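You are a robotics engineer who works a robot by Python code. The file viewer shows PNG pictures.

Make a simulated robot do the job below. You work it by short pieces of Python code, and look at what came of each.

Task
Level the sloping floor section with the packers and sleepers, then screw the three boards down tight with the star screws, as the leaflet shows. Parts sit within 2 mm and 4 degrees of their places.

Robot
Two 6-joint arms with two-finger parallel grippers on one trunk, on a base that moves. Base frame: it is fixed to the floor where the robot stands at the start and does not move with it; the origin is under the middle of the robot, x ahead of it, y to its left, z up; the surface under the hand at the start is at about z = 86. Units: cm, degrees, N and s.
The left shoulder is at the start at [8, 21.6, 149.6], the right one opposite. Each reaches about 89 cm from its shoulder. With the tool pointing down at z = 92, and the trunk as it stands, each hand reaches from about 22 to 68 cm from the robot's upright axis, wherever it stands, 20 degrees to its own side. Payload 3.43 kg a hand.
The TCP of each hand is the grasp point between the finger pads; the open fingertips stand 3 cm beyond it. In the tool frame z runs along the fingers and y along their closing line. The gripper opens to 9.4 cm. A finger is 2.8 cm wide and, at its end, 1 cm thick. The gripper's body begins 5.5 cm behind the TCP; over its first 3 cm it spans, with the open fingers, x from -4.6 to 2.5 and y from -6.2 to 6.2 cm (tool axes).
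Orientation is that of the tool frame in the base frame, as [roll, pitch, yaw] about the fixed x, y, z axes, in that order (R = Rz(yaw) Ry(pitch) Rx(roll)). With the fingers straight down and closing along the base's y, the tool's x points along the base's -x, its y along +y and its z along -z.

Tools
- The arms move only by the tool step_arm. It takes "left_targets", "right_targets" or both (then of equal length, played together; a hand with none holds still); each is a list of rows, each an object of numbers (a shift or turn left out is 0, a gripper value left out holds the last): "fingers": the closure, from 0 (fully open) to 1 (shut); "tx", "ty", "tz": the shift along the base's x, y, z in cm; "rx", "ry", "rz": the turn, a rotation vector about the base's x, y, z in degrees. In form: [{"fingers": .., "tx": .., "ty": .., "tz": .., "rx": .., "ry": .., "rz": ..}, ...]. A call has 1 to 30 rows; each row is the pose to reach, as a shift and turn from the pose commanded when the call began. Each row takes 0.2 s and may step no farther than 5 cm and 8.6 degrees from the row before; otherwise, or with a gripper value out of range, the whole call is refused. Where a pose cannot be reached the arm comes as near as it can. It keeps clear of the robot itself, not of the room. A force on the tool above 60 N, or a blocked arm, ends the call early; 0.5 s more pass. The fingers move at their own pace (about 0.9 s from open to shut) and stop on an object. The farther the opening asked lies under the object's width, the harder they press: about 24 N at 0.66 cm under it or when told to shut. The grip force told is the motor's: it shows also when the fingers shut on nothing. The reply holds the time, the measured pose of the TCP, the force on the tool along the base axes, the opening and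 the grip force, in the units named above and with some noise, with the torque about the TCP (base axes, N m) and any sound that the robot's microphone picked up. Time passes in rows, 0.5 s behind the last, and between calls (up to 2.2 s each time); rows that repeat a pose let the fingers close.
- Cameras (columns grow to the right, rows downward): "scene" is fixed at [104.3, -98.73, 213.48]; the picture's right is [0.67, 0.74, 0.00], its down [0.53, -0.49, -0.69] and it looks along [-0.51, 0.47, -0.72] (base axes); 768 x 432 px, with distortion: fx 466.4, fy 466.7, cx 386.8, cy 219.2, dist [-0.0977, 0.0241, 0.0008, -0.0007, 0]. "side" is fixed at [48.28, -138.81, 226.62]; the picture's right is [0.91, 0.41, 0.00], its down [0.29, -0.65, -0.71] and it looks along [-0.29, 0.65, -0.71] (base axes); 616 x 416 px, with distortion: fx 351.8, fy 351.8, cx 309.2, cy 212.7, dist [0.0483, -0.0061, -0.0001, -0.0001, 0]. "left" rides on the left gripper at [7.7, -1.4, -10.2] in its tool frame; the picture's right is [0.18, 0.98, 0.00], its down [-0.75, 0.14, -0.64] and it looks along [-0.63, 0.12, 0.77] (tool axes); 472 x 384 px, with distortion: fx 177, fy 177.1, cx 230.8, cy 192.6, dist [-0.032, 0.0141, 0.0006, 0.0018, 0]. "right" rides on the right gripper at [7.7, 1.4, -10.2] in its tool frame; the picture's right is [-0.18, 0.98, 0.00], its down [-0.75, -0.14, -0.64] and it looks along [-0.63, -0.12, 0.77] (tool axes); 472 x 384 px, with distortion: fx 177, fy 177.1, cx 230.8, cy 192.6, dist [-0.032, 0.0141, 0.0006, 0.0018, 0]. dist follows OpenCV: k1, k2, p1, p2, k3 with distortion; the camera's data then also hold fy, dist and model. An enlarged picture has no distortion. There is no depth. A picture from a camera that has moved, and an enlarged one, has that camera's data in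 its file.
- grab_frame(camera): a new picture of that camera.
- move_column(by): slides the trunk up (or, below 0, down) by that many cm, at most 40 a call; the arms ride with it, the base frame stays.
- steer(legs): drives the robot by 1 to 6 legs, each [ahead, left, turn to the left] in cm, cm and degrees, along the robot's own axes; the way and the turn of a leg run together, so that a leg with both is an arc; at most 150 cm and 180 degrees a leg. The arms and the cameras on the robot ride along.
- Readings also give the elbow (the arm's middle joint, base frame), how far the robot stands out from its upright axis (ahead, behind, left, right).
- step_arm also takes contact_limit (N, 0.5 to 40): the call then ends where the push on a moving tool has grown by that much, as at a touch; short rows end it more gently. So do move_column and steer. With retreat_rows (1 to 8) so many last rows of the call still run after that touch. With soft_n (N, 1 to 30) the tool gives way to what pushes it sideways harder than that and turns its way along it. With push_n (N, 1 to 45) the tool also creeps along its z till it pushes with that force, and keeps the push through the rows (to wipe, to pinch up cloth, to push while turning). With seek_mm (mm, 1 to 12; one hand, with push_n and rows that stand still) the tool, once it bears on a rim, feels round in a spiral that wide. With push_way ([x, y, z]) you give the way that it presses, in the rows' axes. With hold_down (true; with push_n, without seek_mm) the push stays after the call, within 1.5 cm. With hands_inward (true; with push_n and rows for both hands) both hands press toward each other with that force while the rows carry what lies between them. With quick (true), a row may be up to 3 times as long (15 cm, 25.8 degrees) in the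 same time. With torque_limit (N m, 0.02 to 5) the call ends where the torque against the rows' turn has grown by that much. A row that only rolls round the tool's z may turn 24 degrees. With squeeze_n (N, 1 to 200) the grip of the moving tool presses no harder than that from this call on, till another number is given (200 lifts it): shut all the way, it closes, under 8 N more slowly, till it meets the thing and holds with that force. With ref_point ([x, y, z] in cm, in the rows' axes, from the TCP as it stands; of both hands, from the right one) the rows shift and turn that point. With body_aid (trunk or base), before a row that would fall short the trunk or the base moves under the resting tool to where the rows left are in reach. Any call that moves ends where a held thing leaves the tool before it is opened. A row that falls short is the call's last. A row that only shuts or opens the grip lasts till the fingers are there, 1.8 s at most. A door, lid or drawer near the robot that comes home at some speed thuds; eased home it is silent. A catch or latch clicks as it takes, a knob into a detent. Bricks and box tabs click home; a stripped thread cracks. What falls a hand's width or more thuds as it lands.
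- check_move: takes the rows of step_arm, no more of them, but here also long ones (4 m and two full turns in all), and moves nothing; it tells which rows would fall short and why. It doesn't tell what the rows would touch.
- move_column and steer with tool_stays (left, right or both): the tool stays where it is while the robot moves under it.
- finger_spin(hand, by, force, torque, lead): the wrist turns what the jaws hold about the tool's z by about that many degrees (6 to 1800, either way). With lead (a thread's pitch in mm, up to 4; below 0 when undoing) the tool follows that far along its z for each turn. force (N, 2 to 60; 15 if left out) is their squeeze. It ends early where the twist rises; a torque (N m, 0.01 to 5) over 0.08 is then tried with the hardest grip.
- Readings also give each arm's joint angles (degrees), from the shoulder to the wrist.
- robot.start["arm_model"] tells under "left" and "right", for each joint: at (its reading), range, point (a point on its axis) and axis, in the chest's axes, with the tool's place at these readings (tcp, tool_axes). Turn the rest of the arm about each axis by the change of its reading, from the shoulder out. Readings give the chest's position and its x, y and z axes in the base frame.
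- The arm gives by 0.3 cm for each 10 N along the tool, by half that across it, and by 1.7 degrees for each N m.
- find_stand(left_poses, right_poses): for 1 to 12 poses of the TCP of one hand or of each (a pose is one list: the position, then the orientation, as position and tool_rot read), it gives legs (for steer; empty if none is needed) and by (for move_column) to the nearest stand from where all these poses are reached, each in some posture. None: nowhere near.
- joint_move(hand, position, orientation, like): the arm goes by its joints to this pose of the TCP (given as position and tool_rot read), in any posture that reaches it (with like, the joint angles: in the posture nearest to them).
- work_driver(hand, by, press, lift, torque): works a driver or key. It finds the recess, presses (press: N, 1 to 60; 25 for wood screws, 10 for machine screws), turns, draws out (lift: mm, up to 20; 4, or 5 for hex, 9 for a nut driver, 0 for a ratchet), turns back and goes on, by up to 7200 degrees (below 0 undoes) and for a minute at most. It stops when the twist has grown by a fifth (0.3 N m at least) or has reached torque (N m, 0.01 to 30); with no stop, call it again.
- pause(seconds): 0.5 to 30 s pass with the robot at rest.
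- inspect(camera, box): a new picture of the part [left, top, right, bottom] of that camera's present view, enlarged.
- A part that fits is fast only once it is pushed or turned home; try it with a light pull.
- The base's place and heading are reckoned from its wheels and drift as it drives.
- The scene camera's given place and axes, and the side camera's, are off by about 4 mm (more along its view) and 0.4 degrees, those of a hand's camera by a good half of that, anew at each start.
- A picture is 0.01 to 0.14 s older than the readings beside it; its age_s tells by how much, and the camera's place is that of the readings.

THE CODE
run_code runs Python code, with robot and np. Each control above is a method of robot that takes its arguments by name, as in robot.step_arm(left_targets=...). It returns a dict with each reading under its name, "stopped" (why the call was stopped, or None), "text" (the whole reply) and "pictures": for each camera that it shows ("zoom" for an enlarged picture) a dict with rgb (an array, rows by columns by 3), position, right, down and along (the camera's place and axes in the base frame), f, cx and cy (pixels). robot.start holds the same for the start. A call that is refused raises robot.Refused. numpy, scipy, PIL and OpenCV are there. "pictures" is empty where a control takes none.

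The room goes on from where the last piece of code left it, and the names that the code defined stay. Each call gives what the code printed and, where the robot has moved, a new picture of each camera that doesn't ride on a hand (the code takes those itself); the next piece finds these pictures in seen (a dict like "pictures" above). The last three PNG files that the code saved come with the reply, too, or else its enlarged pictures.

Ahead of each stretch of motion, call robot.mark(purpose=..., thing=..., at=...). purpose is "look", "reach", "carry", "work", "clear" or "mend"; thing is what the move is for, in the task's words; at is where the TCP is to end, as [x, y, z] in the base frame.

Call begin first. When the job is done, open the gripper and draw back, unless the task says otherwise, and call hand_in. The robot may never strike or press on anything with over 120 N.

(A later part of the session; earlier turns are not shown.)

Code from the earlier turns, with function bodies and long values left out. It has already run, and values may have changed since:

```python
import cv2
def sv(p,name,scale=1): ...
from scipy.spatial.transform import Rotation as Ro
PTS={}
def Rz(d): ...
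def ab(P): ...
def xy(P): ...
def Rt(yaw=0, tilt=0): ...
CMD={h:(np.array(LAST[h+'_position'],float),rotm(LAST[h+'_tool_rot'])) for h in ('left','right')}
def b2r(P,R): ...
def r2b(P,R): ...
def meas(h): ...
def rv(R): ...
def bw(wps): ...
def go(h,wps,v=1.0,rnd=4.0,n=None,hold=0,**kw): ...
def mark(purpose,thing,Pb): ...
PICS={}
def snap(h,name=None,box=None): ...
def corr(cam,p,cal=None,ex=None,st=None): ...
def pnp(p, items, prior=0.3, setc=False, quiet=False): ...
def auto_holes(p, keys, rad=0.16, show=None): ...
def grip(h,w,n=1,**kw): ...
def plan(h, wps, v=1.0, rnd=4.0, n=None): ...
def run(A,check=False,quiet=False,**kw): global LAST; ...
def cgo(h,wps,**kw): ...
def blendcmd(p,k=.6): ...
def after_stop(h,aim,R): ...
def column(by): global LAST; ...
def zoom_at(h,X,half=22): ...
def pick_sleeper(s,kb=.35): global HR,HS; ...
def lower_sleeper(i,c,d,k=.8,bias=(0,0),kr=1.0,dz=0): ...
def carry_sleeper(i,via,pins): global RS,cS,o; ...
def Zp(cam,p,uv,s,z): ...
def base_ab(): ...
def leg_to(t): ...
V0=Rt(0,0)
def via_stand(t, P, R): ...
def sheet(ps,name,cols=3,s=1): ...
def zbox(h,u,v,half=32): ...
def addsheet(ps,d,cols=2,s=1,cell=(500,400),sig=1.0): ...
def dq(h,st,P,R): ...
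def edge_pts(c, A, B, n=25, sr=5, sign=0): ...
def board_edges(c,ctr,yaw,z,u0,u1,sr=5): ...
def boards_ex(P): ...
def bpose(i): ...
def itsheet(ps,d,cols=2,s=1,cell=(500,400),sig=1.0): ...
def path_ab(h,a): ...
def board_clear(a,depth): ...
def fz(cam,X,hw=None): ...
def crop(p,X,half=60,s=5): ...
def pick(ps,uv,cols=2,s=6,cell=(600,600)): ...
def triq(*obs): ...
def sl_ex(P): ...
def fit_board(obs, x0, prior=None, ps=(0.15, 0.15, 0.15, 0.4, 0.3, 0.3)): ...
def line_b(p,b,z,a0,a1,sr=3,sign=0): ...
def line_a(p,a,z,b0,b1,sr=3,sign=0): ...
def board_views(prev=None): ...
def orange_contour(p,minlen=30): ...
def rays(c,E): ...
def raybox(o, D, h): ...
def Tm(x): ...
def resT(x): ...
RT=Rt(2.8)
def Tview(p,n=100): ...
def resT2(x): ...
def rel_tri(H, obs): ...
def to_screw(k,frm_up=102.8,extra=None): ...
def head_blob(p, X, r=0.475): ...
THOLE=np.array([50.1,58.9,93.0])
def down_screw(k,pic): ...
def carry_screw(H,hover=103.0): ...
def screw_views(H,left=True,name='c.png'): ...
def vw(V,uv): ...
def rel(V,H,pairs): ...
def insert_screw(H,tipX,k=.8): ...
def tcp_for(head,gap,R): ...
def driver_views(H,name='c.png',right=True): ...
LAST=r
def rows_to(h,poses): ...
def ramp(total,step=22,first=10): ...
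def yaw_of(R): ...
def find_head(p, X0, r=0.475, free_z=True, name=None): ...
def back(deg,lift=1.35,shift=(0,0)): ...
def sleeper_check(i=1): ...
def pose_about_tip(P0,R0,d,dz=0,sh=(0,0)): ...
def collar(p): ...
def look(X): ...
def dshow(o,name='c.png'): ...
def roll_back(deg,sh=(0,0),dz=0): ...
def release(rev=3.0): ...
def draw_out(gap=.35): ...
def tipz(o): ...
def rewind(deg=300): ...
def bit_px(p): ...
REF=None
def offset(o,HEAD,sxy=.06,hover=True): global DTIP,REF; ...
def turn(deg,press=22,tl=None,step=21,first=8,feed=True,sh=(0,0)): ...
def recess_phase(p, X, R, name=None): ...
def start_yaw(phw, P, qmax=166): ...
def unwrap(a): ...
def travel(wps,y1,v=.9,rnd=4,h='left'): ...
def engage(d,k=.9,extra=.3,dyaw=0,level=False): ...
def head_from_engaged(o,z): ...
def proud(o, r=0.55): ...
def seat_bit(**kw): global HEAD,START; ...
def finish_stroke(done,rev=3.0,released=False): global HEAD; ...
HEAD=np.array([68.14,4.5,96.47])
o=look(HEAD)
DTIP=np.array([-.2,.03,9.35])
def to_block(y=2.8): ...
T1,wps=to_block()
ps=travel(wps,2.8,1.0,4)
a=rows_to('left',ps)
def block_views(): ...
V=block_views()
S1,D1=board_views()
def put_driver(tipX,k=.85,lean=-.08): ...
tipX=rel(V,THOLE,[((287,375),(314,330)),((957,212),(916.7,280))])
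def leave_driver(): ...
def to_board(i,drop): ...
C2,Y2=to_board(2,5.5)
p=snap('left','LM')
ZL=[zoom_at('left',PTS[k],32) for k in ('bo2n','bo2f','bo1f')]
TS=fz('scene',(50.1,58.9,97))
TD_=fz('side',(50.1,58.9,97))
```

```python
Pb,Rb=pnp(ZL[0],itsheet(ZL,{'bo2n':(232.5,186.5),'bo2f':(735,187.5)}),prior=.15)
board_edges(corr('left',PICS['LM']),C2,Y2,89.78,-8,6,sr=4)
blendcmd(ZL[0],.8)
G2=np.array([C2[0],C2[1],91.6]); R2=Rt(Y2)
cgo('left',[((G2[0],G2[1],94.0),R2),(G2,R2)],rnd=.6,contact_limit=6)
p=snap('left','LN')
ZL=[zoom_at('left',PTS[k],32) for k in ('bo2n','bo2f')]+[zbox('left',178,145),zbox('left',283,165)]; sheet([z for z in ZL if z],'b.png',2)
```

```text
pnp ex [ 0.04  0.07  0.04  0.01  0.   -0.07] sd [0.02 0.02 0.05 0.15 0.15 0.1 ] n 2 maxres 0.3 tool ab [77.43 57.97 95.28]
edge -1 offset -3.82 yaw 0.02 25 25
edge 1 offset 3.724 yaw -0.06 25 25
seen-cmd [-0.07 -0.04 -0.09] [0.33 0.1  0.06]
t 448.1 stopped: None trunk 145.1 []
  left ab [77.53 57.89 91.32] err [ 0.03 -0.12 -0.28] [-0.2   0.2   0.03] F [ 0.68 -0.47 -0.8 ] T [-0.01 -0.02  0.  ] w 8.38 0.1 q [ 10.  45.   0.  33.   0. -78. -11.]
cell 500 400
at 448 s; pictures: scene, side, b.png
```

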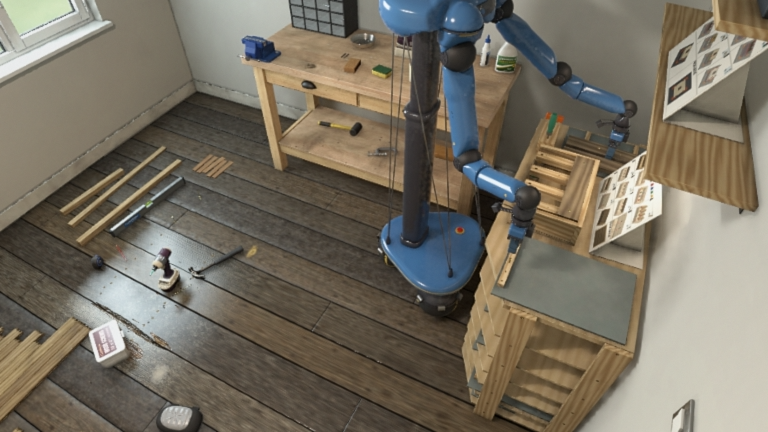

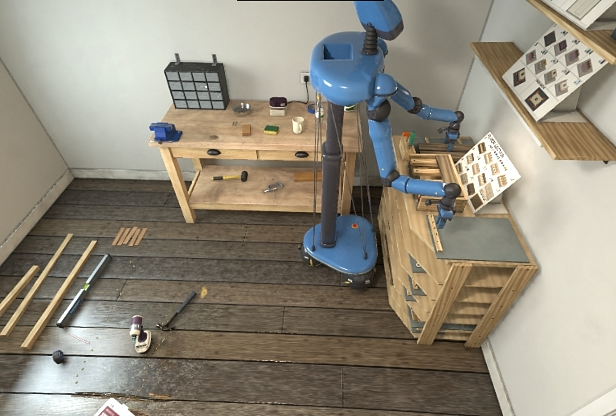

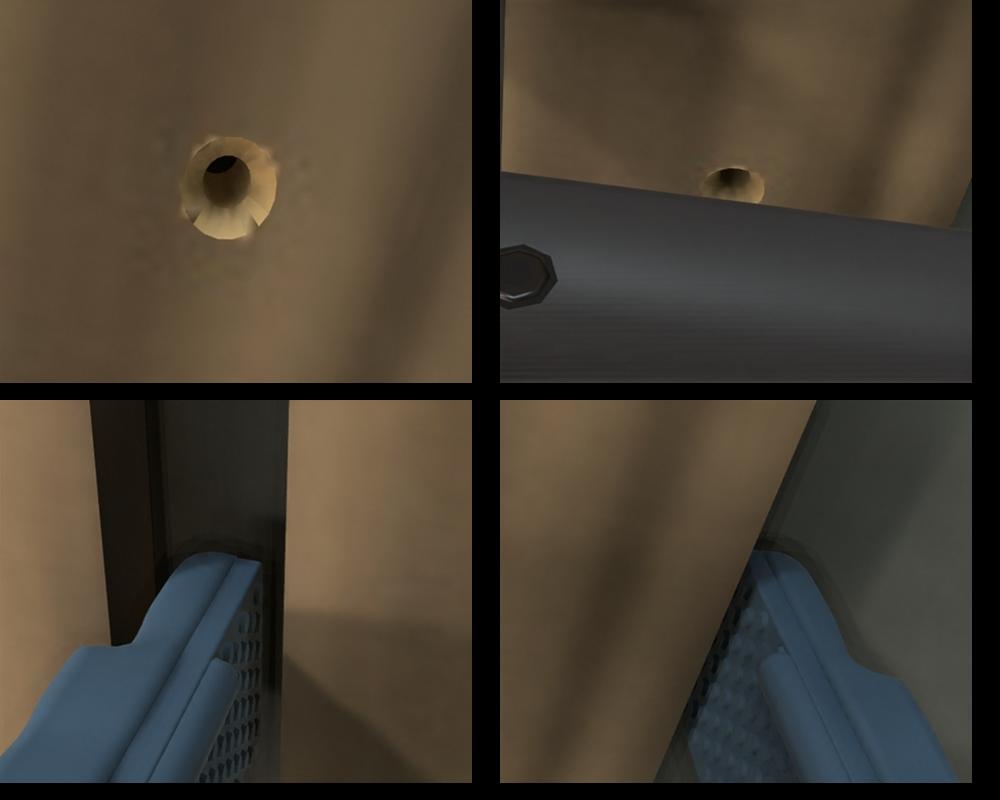

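```python
grip('left',6.4,n=2)
p=snap('left','LO')
ZL=[zoom_at('left',PTS[k],32) for k in ('bo2n','bo2f')]; sheet([z for z in ZL if z],'b.png',2)
```

```text
t 449.1 stopped: None trunk 145.1 []
  left ab [77.51 57.93 91.3 ] err [ 0.01 -0.08 -0.3 ] [-0.1   0.2   0.03] F [-0.14  0.05 -0.04] T [ 0.01 -0.05  0.03] w 7.51 23.7 q [ 10.  45.   0.  33.   0. -78. -11.]
cell 500 400
at 449 s; pictures: scene, side, b.png
```

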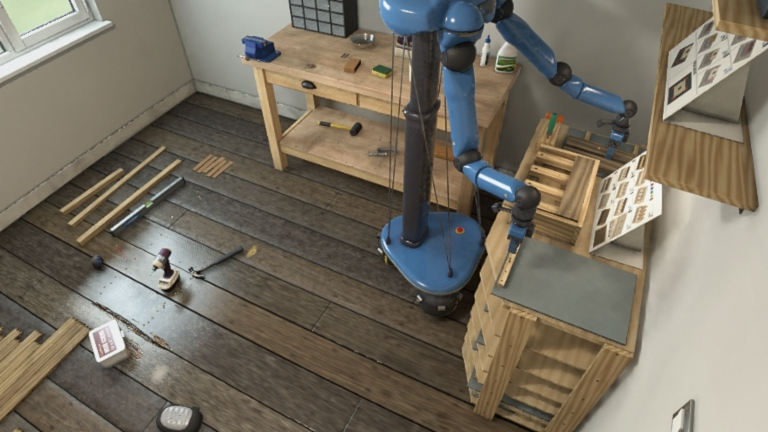

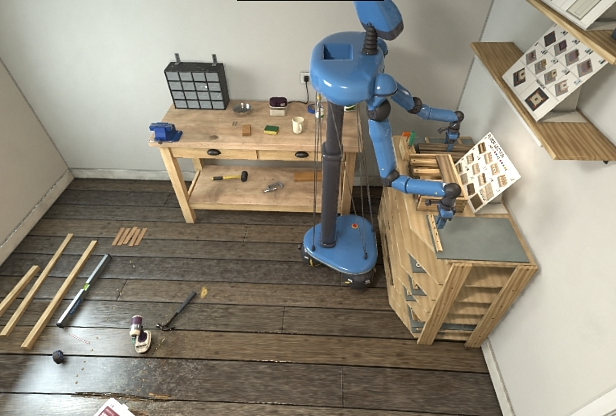

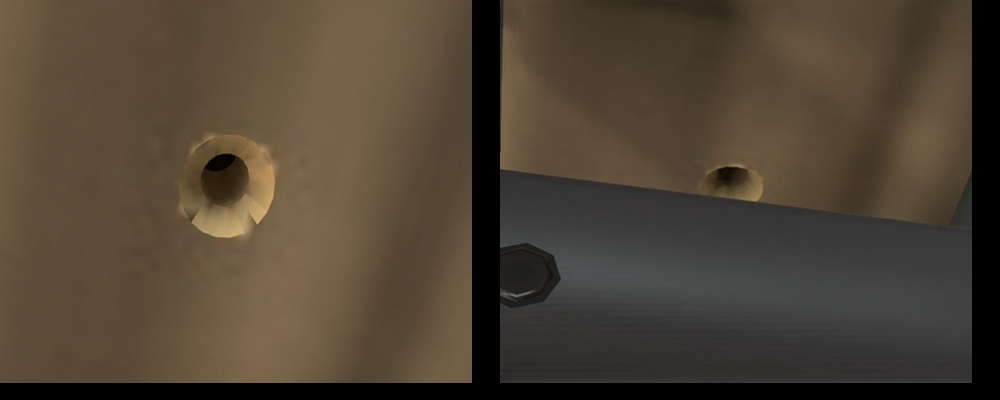

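```python
Pb,Rb=pnp(ZL[0],itsheet(ZL,{'bo2n':(227.5,186.5),'bo2f':(731,186.5)}),prior=.15)
BIN=(C2-Pb)@Rb; print('board top centre in tool',BIN,'yaw diff',yaw_of(Rb)-Y2); blendcmd(ZL[0],.7)
def Rtl(t,yaw=90): return Ro.from_euler('x',t,degrees=True).as_matrix()@Rt(yaw)
def board_tcp(C,R): return np.array(C,float)-R@BIN
A2=59.15; Rh=Rtl(-2.0); Th=board_tcp((A2,19.27,98.85),Rh); print(Th)
P,R=r2b(*CMD['left'])
wps=[((P[0],P[1],101.6),R),((71,33,101.7),Rt(58)),((Th[0]+1.2,Th[1]+1.2,101.5),Rtl(-1.5,88)),(Th,Rh)]
a=plan('left',bw(wps),.85,4); print(len(a),board_clear(a,3-BIN[2]),[np.round(P,1).tolist() for P,R in path_ab('left',a)[:5]],[round(yaw_of(R),1) for P,R in path_ab('left',a)[:5]])
assert run({'left':a},check=True)
```

```text
pnp ex [ 0.    0.11  0.04  0.   -0.    0.01] sd [0.01 0.01 0.04 0.15 0.15 0.09] n 2 maxres 0.1 tool ab [77.53 58.   91.38]
board top centre in tool [0.03 0.01 1.58] yaw diff 0.0947603749193977
seen-cmd [ 0.04 -0.   -0.22] [-0.17  0.16  0.09]
[ 59.16  19.36 100.42]
19 {'green': np.float64(4.07), 'tbar': np.float64(3.87), 'wall': np.float64(0.91), 'leaf': np.float64(5.84), 'framez': np.float64(1.18)} [[77.5, 58.0, 92.8], [77.5, 58.0, 95.5], [77.5, 57.8, 99.3], [76.9, 55.6, 101.6], [76.2, 52.9, 101.6]] [np.float64(-1.2), np.float64(-1.2), np.float64(-0.8), np.float64(4.4), np.float64(10.9)]
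at 449 s; pictures: scene, side
```

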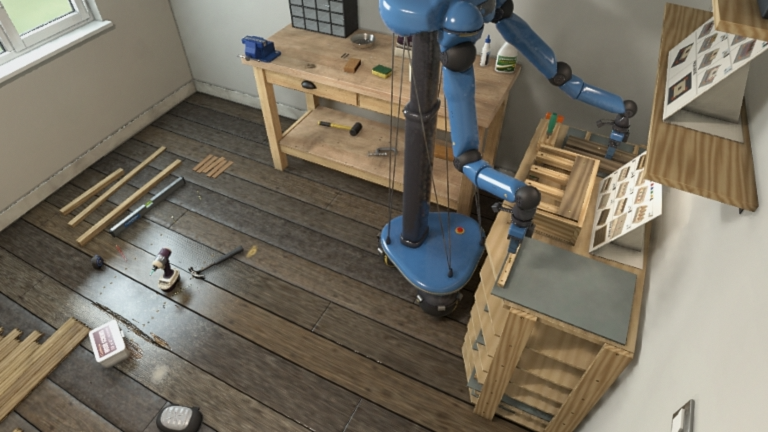

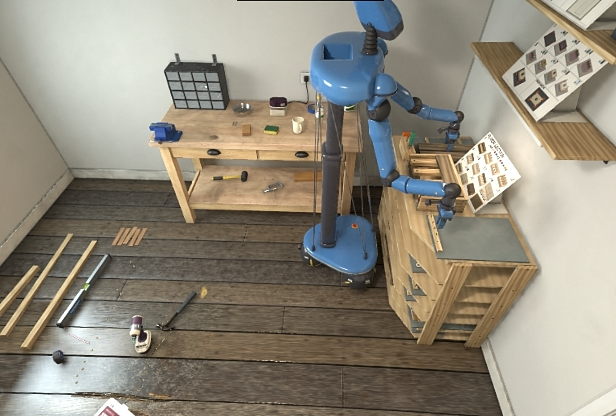

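```python
mark('carry','middle board',(A2,19.6,98.15))
run({'left':a})
def board_sheet(A,z):
    S1=fz('scene',(A+2,14,96)); D1=fz('side',(A+2,24,96))
    cs=[crop(S1,(A-3.4,1.2,z+.3),50),crop(S1,(A+3.4,1.2,z+.3),50),crop(D1,(A-3.3,37.5,z-.8),50),crop(S1,(A-3.3,37.5,z-.8),50)]
    sheet(cs,'a.png',2,6); return S1,D1,cs
S1,D1,cs=board_sheet(A2,98.6); sv(S1,'b.png',1)
p=snap('left','LP'); sv(p,'c.png',2)
```

```text
t 453.4 stopped: None trunk 144.99 []
  left ab [ 58.99  19.24 100.28] err [-0.17 -0.12 -0.14] [ 0.4  -0.   -0.02] F [ 0.12 -0.26 -2.1 ] T [-0.03 -0.04  0.  ] w 7.51 24.1 q [ -35.   22.    0.   89.    1. -110.  126.]
cell 600 600
at 453 s; pictures: scene, side, a.png, b.png, c.png
```

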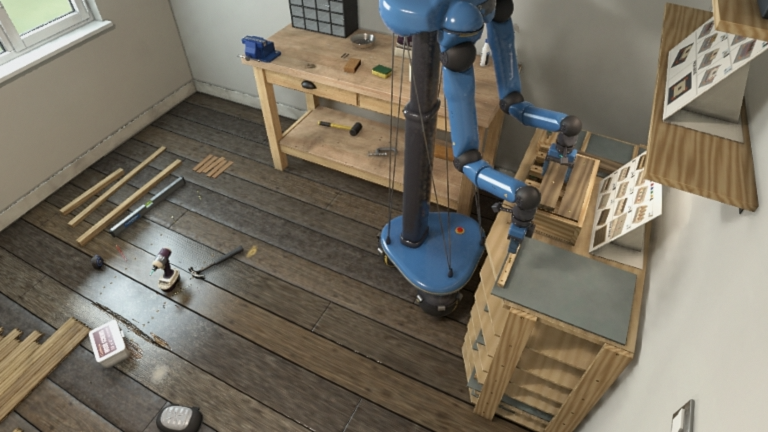

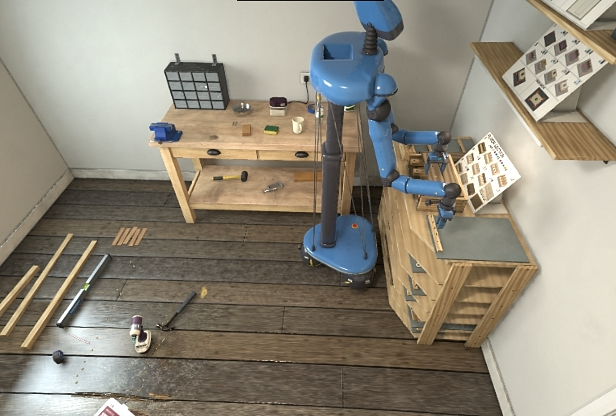

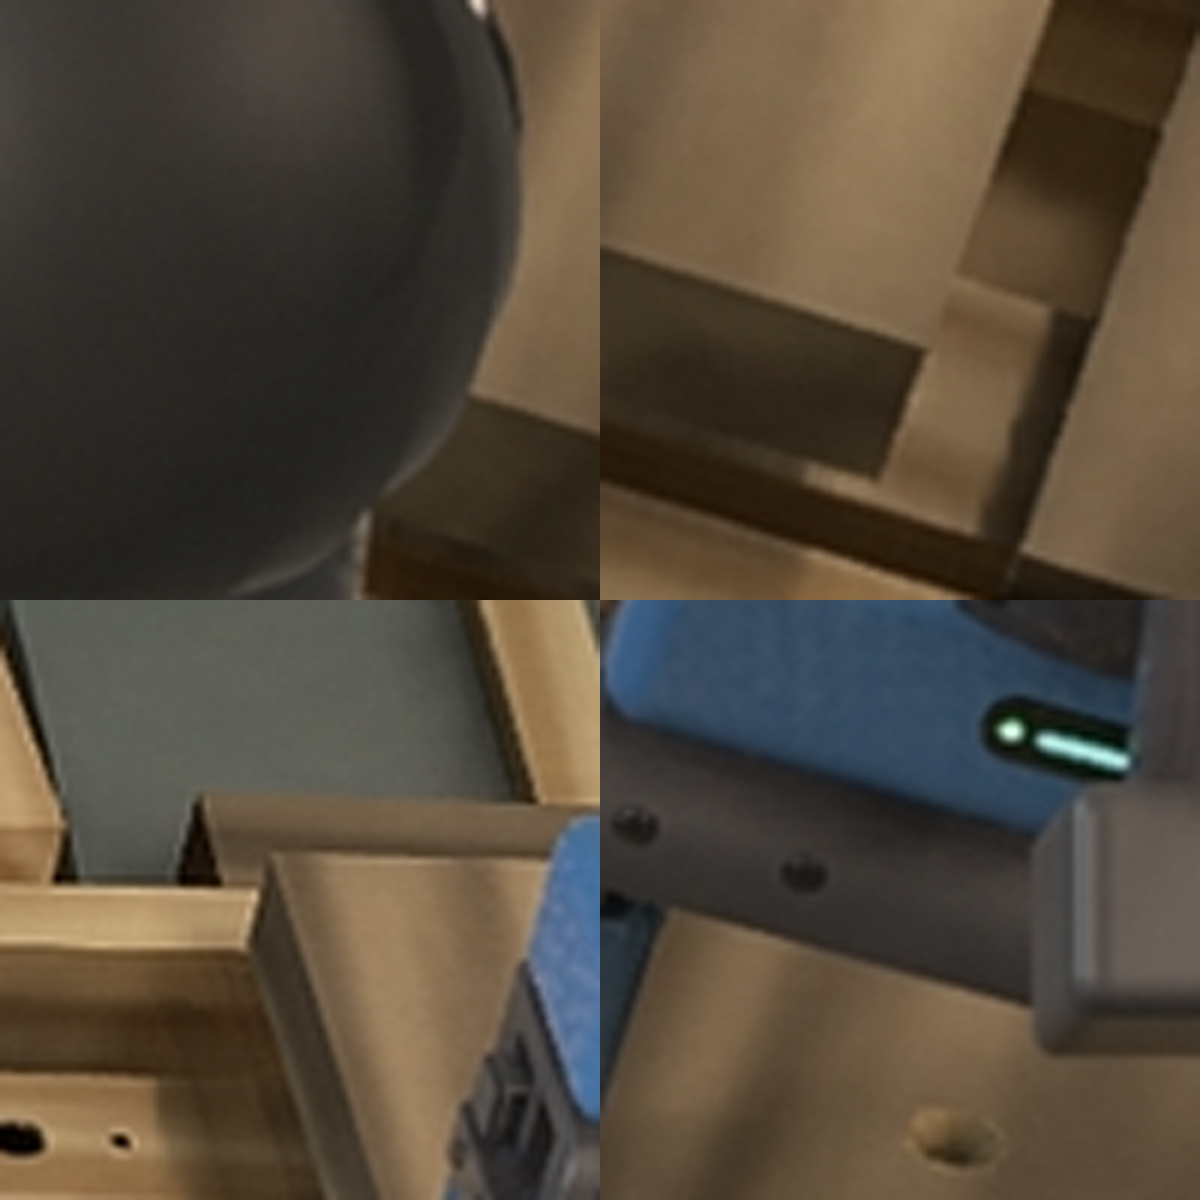

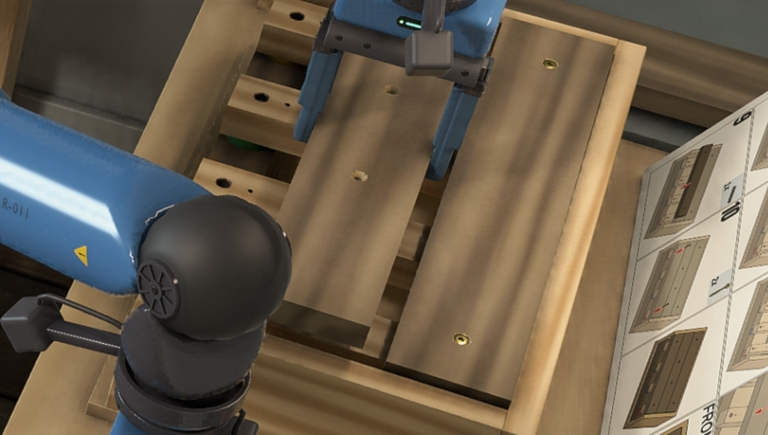

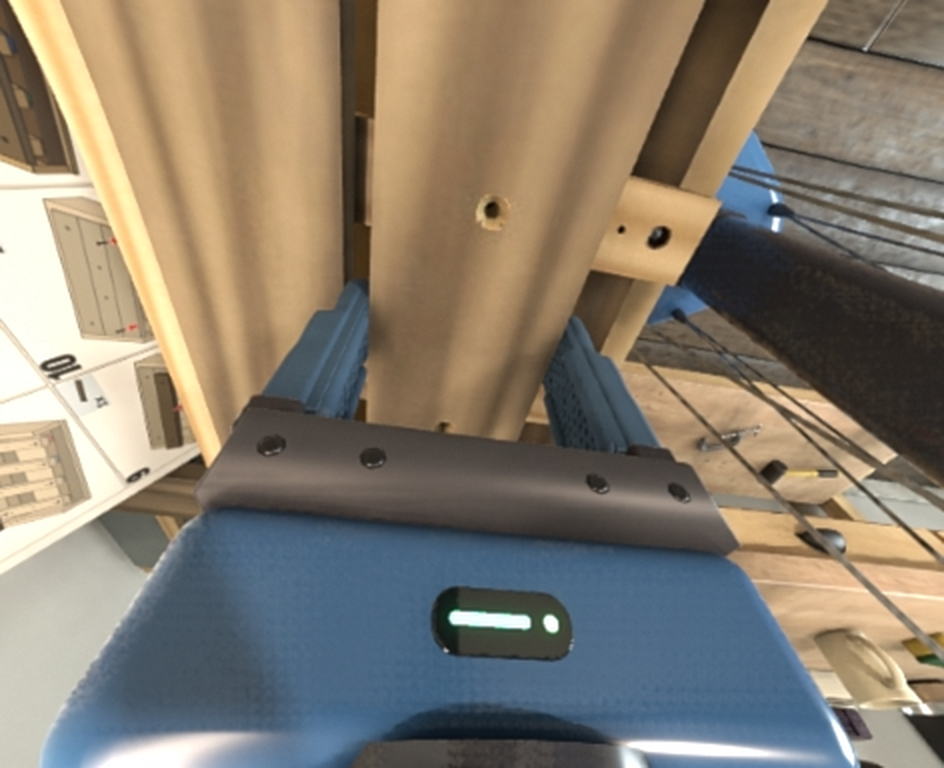

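```python
zz=zoom_at('left',PTS['H32'],32); f=auto_holes(zz,['H32']); print([i[4] for i in f])
Pb,Rb=pnp(zz,[i[:4] for i in f],prior=.12); C=Pb+Rb@BIN; print('by hand',C,rv(Rb@Rt(90).T))
obs=[(pick(cs,(928,349)),(3.75,-19,0)),(pick(cs,(882,479)),(3.75,-19,-1.8)),(pick(cs,(272,855)),(-3.75,19,0)),(pick(cs,(246,941)),(-3.75,19,-1.8)),(pick(cs,(956,1140)),(0,5,0)),((S1,np.array([359.5,175.5])),(0,-5,0))]
x,M=fit_board(obs,np.r_[C,0,0,rv(Rb@Rt(90).T)[0]],ps=(.12,.08,.08,.3,.3,.3))
for L_ in [(3.75,-19,-1.8),(-3.75,-19,-1.8),(3.75,19,-1.8),(-3.75,19,-1.8)]: print(L_,x[:3]+M@np.array(L_))
print('back board front edge',line_a(S1,64.42,96.57,1,12),line_a(S1,64.42,96.57,33,38))
```

```text
['H32']
pnp ex [-0.02  0.09  0.01  0.01  0.   -0.01] sd [0.06 0.01 0.11 0.12 0.12 0.12] n 1 maxres 0.0 tool ab [ 59.1   19.26 100.34]
by hand [59.1  19.18 98.77] [-1.62 -0.02 -0.  ]
board [59.16 19.2  98.77  0.16  0.11 -1.42] sd [0.01 0.06 0.05 0.05 0.28 0.08] res [ 0.5  0.2 -0.  -0.7 -0.5 -0.4  1.   0.3  0.1  0.1 -1.1  0.5]
(3.75, -19, -1.8) [62.96  0.17 97.44]
(-3.75, -19, -1.8) [55.46  0.15 97.45]
(3.75, 19, -1.8) [62.85 38.16 96.5 ]
(-3.75, 19, -1.8) [55.35 38.14 96.51]
back board front edge (np.float64(64.433), np.float64(0.015), 25) (np.float64(64.32), np.float64(0.008), 24)
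at 453 s; pictures: 1064_zoom.png
```

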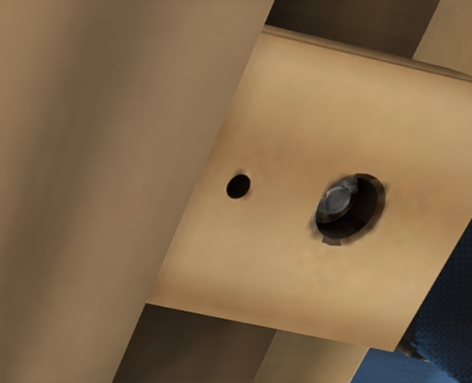

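```python
def tuck_board(x,A,bwall=19.70,over=.07,dip=95.35):
    P0,R0=r2b(*CMD['left']); Cc=P0+R0@BIN; zl=x[2]-1.8+19*np.sin(np.radians(x[5])); d1=dip-zl
    da=(A-x[0]); db=bwall+over-x[1]; R1=Rz(-(x[3]-.1))@R0; Rf=Ro.from_euler('x',-x[5]+.1,degrees=True).as_matrix()@R1
    w=[(Cc+[da,0,d1],R1),(Cc+[da,db,d1],R1),(Cc+[da,db,96.58-x[2]-.12],Rf)]
    go('left',[(board_tcp(c,R),R) for c,R in w],rnd=.15,n=12,contact_limit=9)
    if LAST['stopped']: print('STOP'); after_stop('left',board_tcp(*w[-1]),Rf)
tuck_board(x,A2)
S1,D1,cs=board_sheet(A2,96.6); sv(S1,'b.png',1)
print('R end',line_b(S1,.7,96.57,58,62),'L end',line_b(D1,38.78,96.58,56,59),'back edge',line_a(S1,62.9,96.57,1,8))
```

```text
t 456.1 stopped: None trunk 144.99 []
  left ab [59.01 19.71 98.24] err [-0.14 -0.17  0.13] [-0.32 -0.1   0.04] F [ 0.25 -3.3   0.5 ] T [-0.01  0.12 -0.03] w 7.51 23.9 q [ -35.   21.    0.   86.    1. -107.  126.]
cell 600 600
R end (np.float64(0.753), np.float64(0.007), 25) L end (np.float64(38.805), np.float64(0.031), 25) back edge (np.float64(62.914), np.float64(0.039), 25)
at 456 s; pictures: scene, side, a.png, b.png
```

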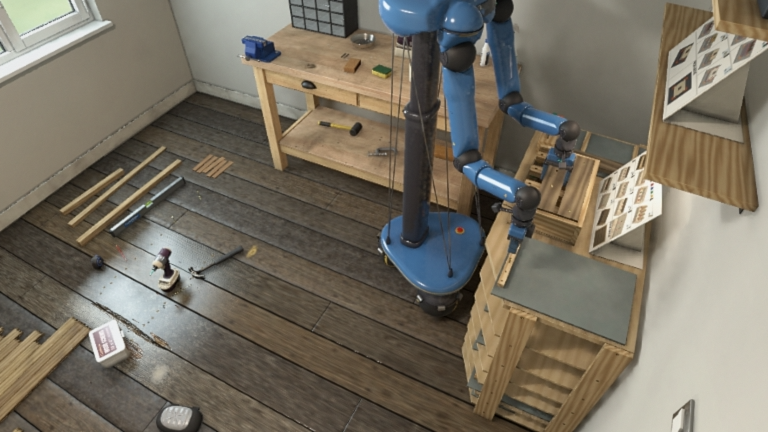

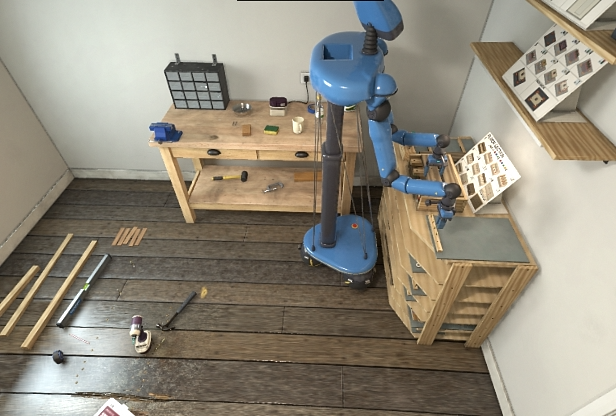

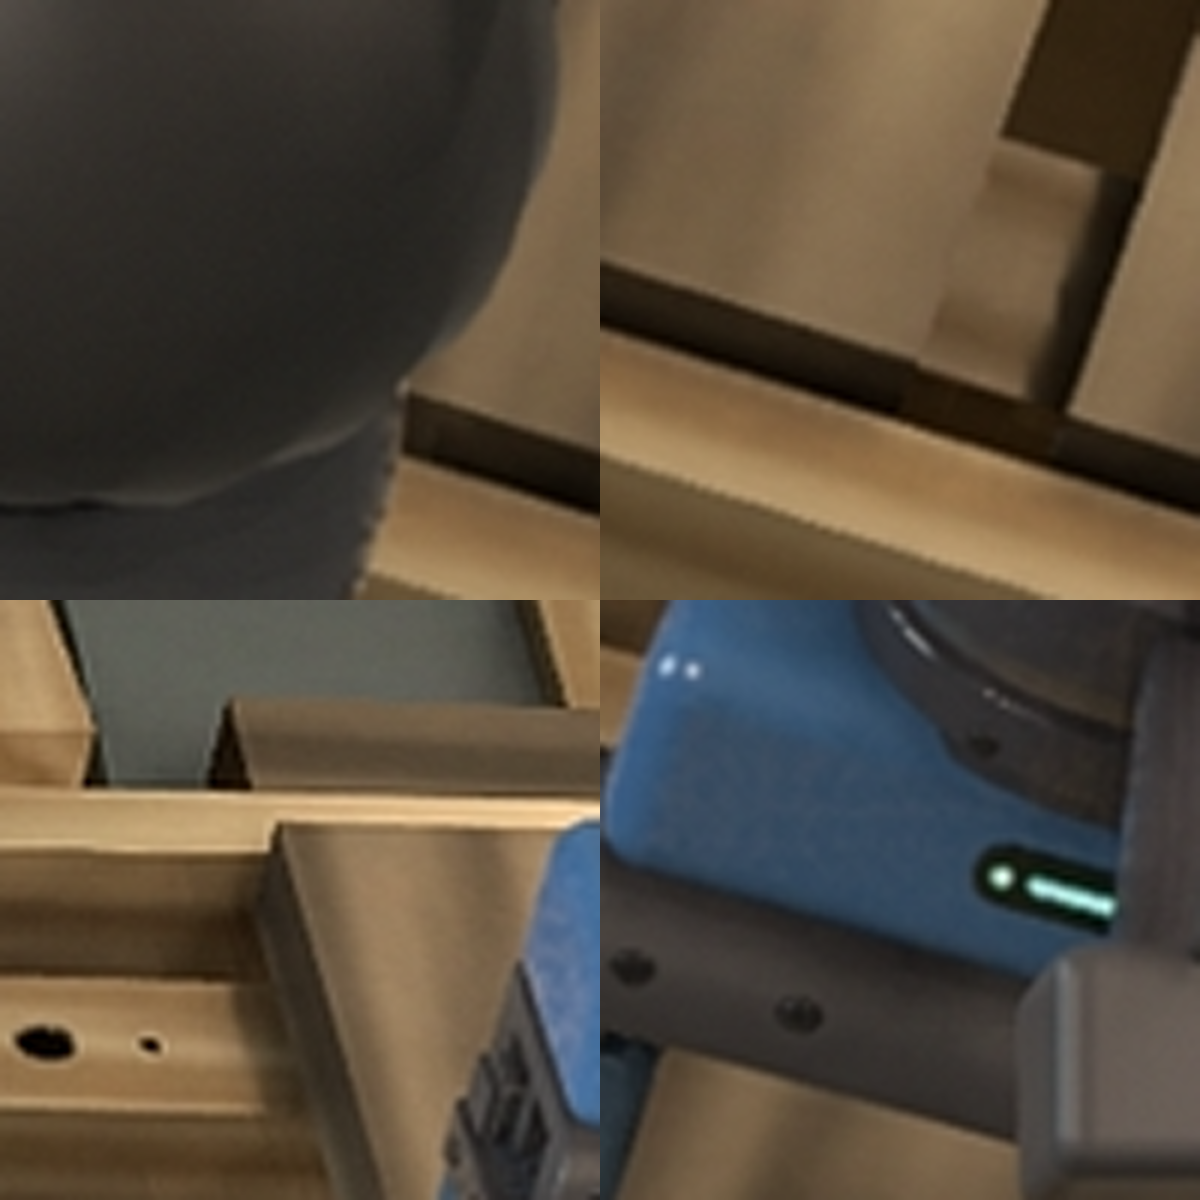

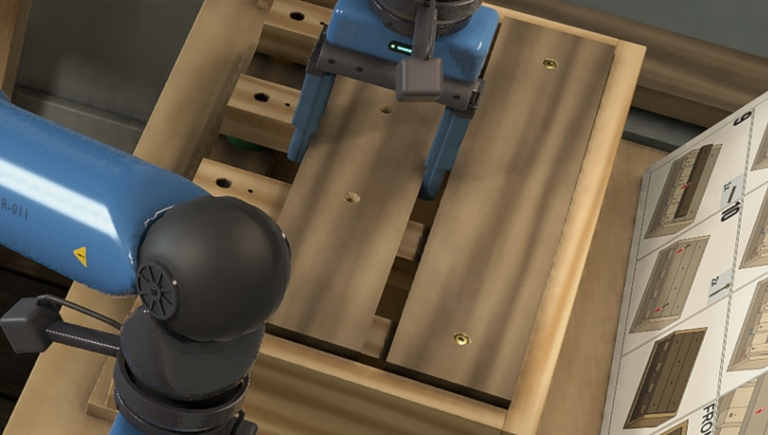

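```python
def push_home(dist,thing):
    P0,R0=r2b(*CMD['left'])
    go('left',[(P0+[0,-.16,.05],R0,8.0)],n=1,hold=1)
    P0,R0=r2b(*CMD['left']); E=np.array([0,4.0,3.0]); T0=P0+R0@E
    def ps(th,d): R=Ro.from_euler('y',-th,degrees=True).as_matrix()@R0; return (T0+d-R@E,R)
    w=[ps(10,np.array([0,0,.3])),ps(13,np.array([.3,0,.3])),ps(13,np.array([dist+.25,0,.3]))]
    mark('work',thing,w[-1][0]); cgo('left',w,rnd=.4,contact_limit=7)
    if LAST['stopped']: print('STOP')
push_home(1.40,'middle board')
S1,D1,cs=board_sheet(60.55,96.6); sv(S1,'b.png',2)
print('R end',line_b(S1,.7,96.57,58,63),'L end',line_b(D1,38.78,96.58,57.2,59.5),'front edge',line_a(S1,56.8,96.57,1,3),line_a(D1,56.8,96.57,32,38))
```

```text
t 457.3 stopped: None trunk 144.99 []
  left ab [59.13 19.62 98.22] err [-0.02 -0.1   0.06] [0.18 0.2  0.14] F [ 0.28  0.75 -0.5 ] T [0.02 0.   0.01] w 7.98 0.0 q [ -35.   22.    0.   86.    0. -107.  126.]
t 458.8 stopped: None trunk 144.99 []
  left ab [59.87 19.61 99.28] err [-0.15 -0.11 -0.  ] [ 0.16  0.3  -0.06] F [-0.7  -0.16 -0.4 ] T [-0.02  0.01 -0.04] w 8.03 0.3 q [ -38.   17.    0.   94.   -8. -100.  126.]
cell 600 600
R end (np.float64(0.75), np.float64(0.006), 25) L end (np.float64(38.793), np.float64(0.027), 25) front edge (np.float64(56.91), np.float64(0.008), 3) (np.float64(56.821), np.float64(0.046), 25)
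at 459 s; pictures: scene, side, a.png, b.png
```

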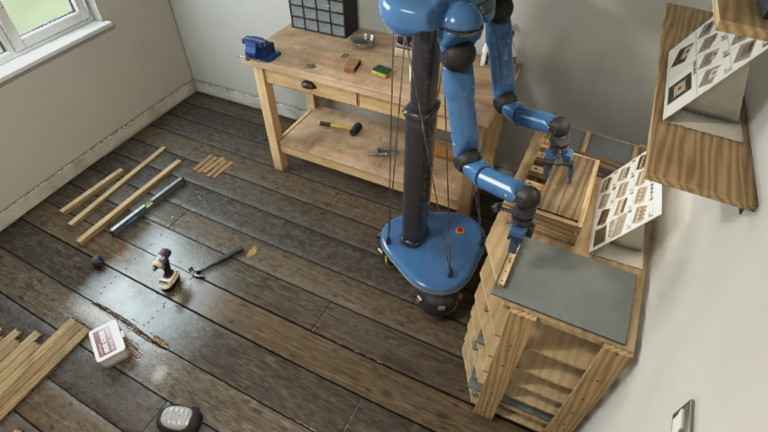

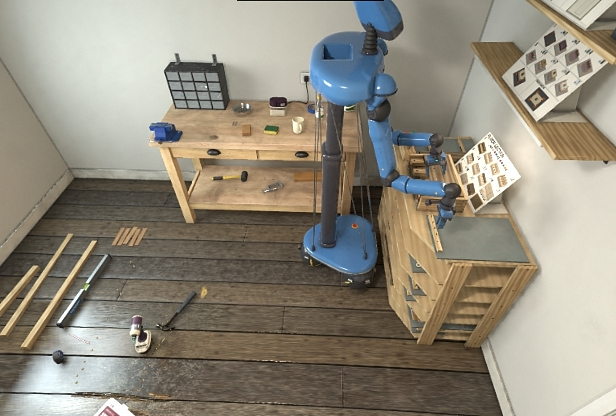

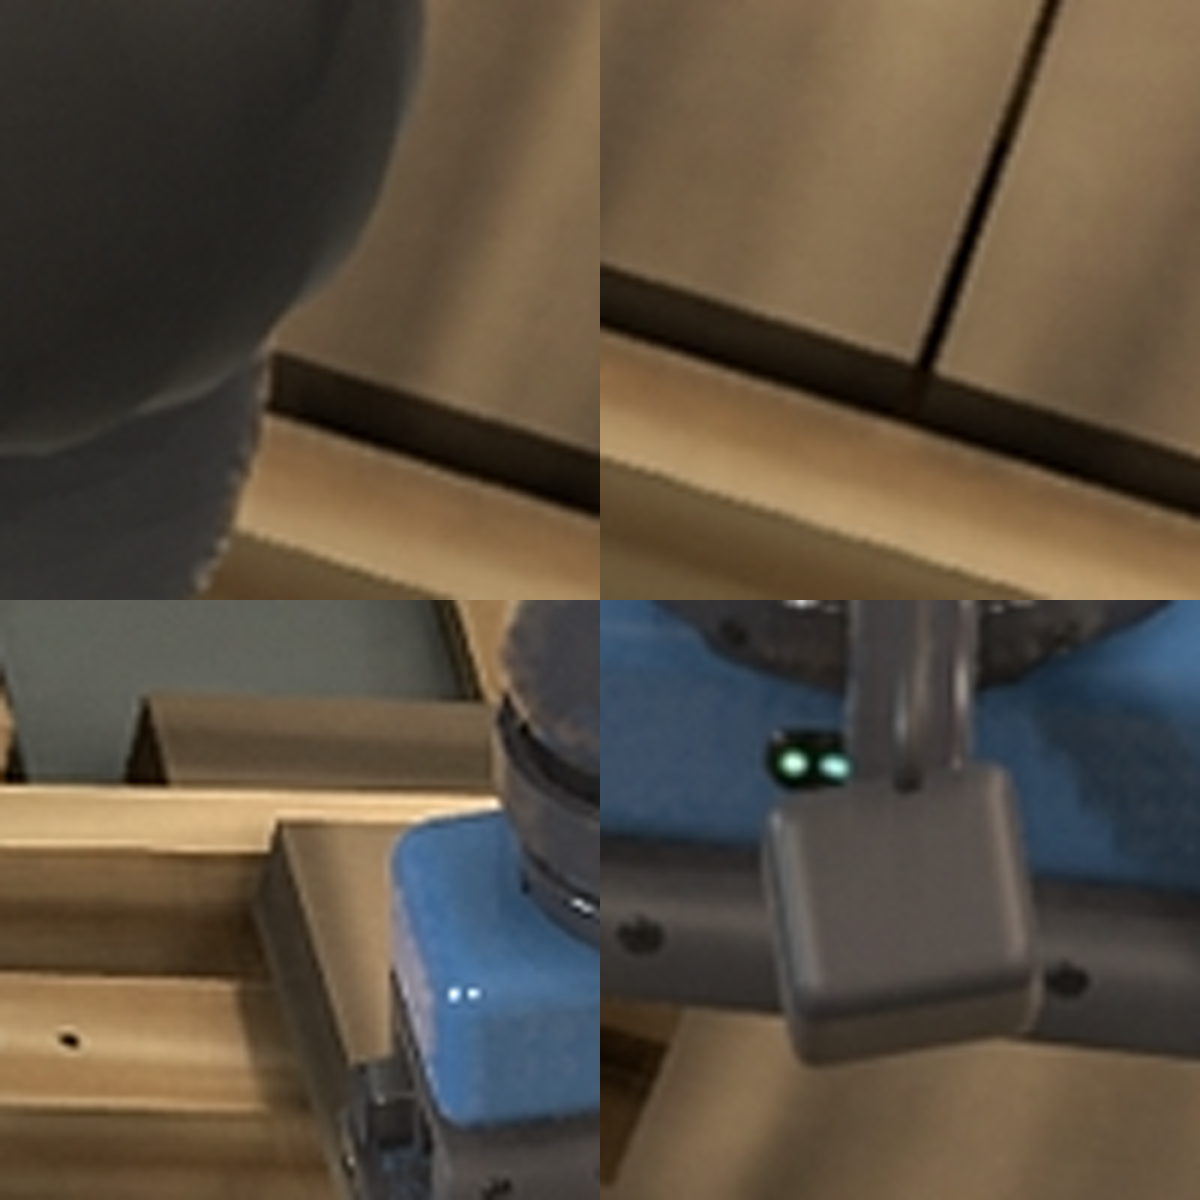

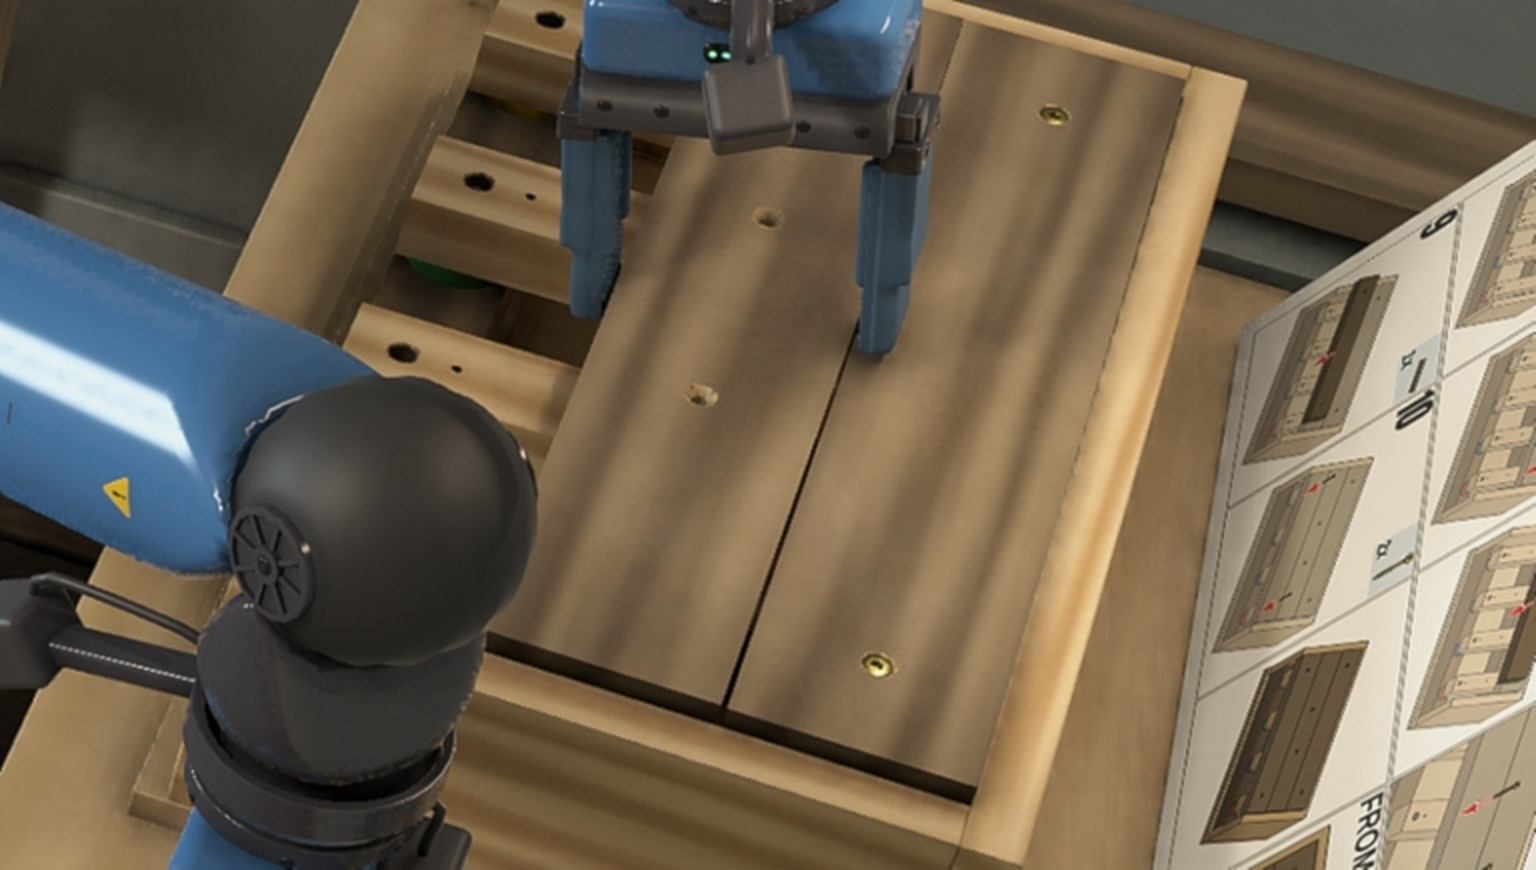

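```python
ML=Zp('scene',S1,(767.5,217.5),2,96.58); MR=Zp('scene',S1,(701,394.5),2,96.58); print(ML,MR)
print('back screws',Zp('scene',S1,(1054,114.5),2,96.56),Zp('scene',S1,(878,664.5),2,96.56))
for uv in [(530,196),(456.5,369)]: X=Zp('scene',S1,uv,2,94.78); print('pilot',X+[7.58,0,0])
print(ab(PTS['H23']),ab(PTS['H33']))
z=zoom_at('left',xy(MR),24); sv(z,'a.png',2)
```

```text
[60.49 24.7  96.58] [60.5  14.75 96.58]
back screws [68.11 34.67 96.56] [68.21  4.71 96.56]
pilot [60.5  24.55 94.78]
pilot [60.5  14.58 94.78]
[60.48 24.57 94.78] [60.48 14.58 94.79]
at 459 s; pictures: a.png
```

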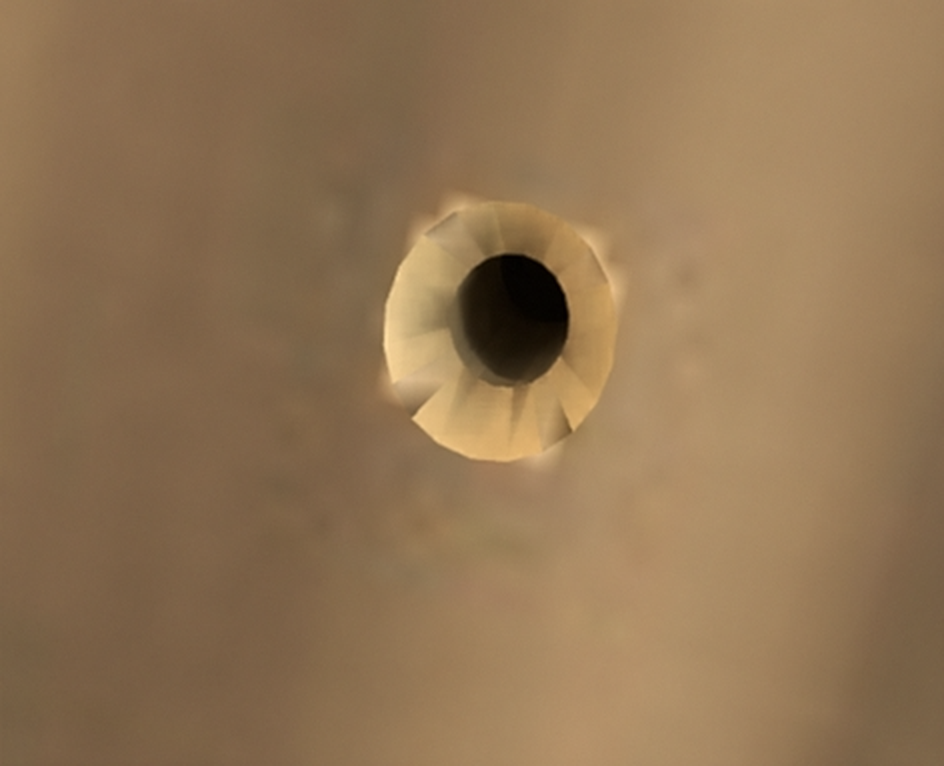

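```python
def to_driver_and_screw(k,rise,via=((62.5,42,104.0),)):
    mark('clear','board',r2b(*CMD['left'])[0]+[0,0,rise]); column(rise)
    S=ab(PTS[k]); mark('reach','star driver and star screw',(50.09,58.9,96.45))
    aL=plan('left',bw([(via[0],Rt(42),5.0),((59.5,58.9,103.3),Rt(4)),((50.05,58.9,102.6),RT)]),1.0,5)
    aR=plan('right',bw([((S[0],S[1],99),V0),((S[0],S[1],95.0),V0)]),1.0,2,n=len(aL)//2)
    print(len(aL),min(np.hypot(P[0]-50.63,P[1]-49.9) for P,R in path_ab('left',aL)))
    assert run({'left':aL,'right':aR},check=True); run({'left':aL,'right':aR})
to_driver_and_screw('s4',5.5)
TZ=snap('left','LQz',[175,100,295,198]); sv(TZ,'a.png',1.5)
ZL=[zoom_at('left',PTS[k],32) for k in ('tbFR','bo1n')]; ZR=[zoom_at('right',PTS[k],32) for k in ('s4','s3','s2','s1')]
sheet(ZL+ZR,'b.png',3)
```

```text
t 460.1 stopped: None trunk 150.44 []
  left ab [ 60.    19.58 104.8 ] err [-0.02 -0.15  0.07] [0.05 0.1  0.05] F [0.  0.  0.2] T [-0.01 -0.02 -0.01] w 8.02 0.1 q [ -38.   17.    0.   94.   -8. -100.  126.]
  right ab [ 54.58 -21.45 104.01] err [-0.24 -0.06 -0.17] [-0.1   0.1   0.18] F [-0.05  0.44  0.  ] T [ 0.05 -0.01 -0.02] w 2.02 0.0 q [  36.   14.    0.   97.   -0. -112.  -37.]
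[-83.7, 0.3]
16 9.0000751311249
t 463.8 stopped: None trunk 150.44 []
  left ab [ 49.97  58.73 102.55] err [-0.08 -0.17 -0.05] [-0.19 -0.11 -0.02] F [-0.47  0.18 -1.1 ] T [-0.05 -0.02 -0.02] w 5.02 0.0 q [  21.   -4.    0.  117.    0. -113.  -17.]
  right ab [ 54.65 -21.47  94.98] err [-0.17 -0.08 -0.02] [-0.2   0.1   0.18] F [0.15 0.69 0.  ] T [ 0.    0.01 -0.02] w 2.02 0.0 q [ 36.  13.   0.  83.  -0. -96. -37.]
cell 500 400
at 464 s; pictures: scene, side, a.png, b.png
```

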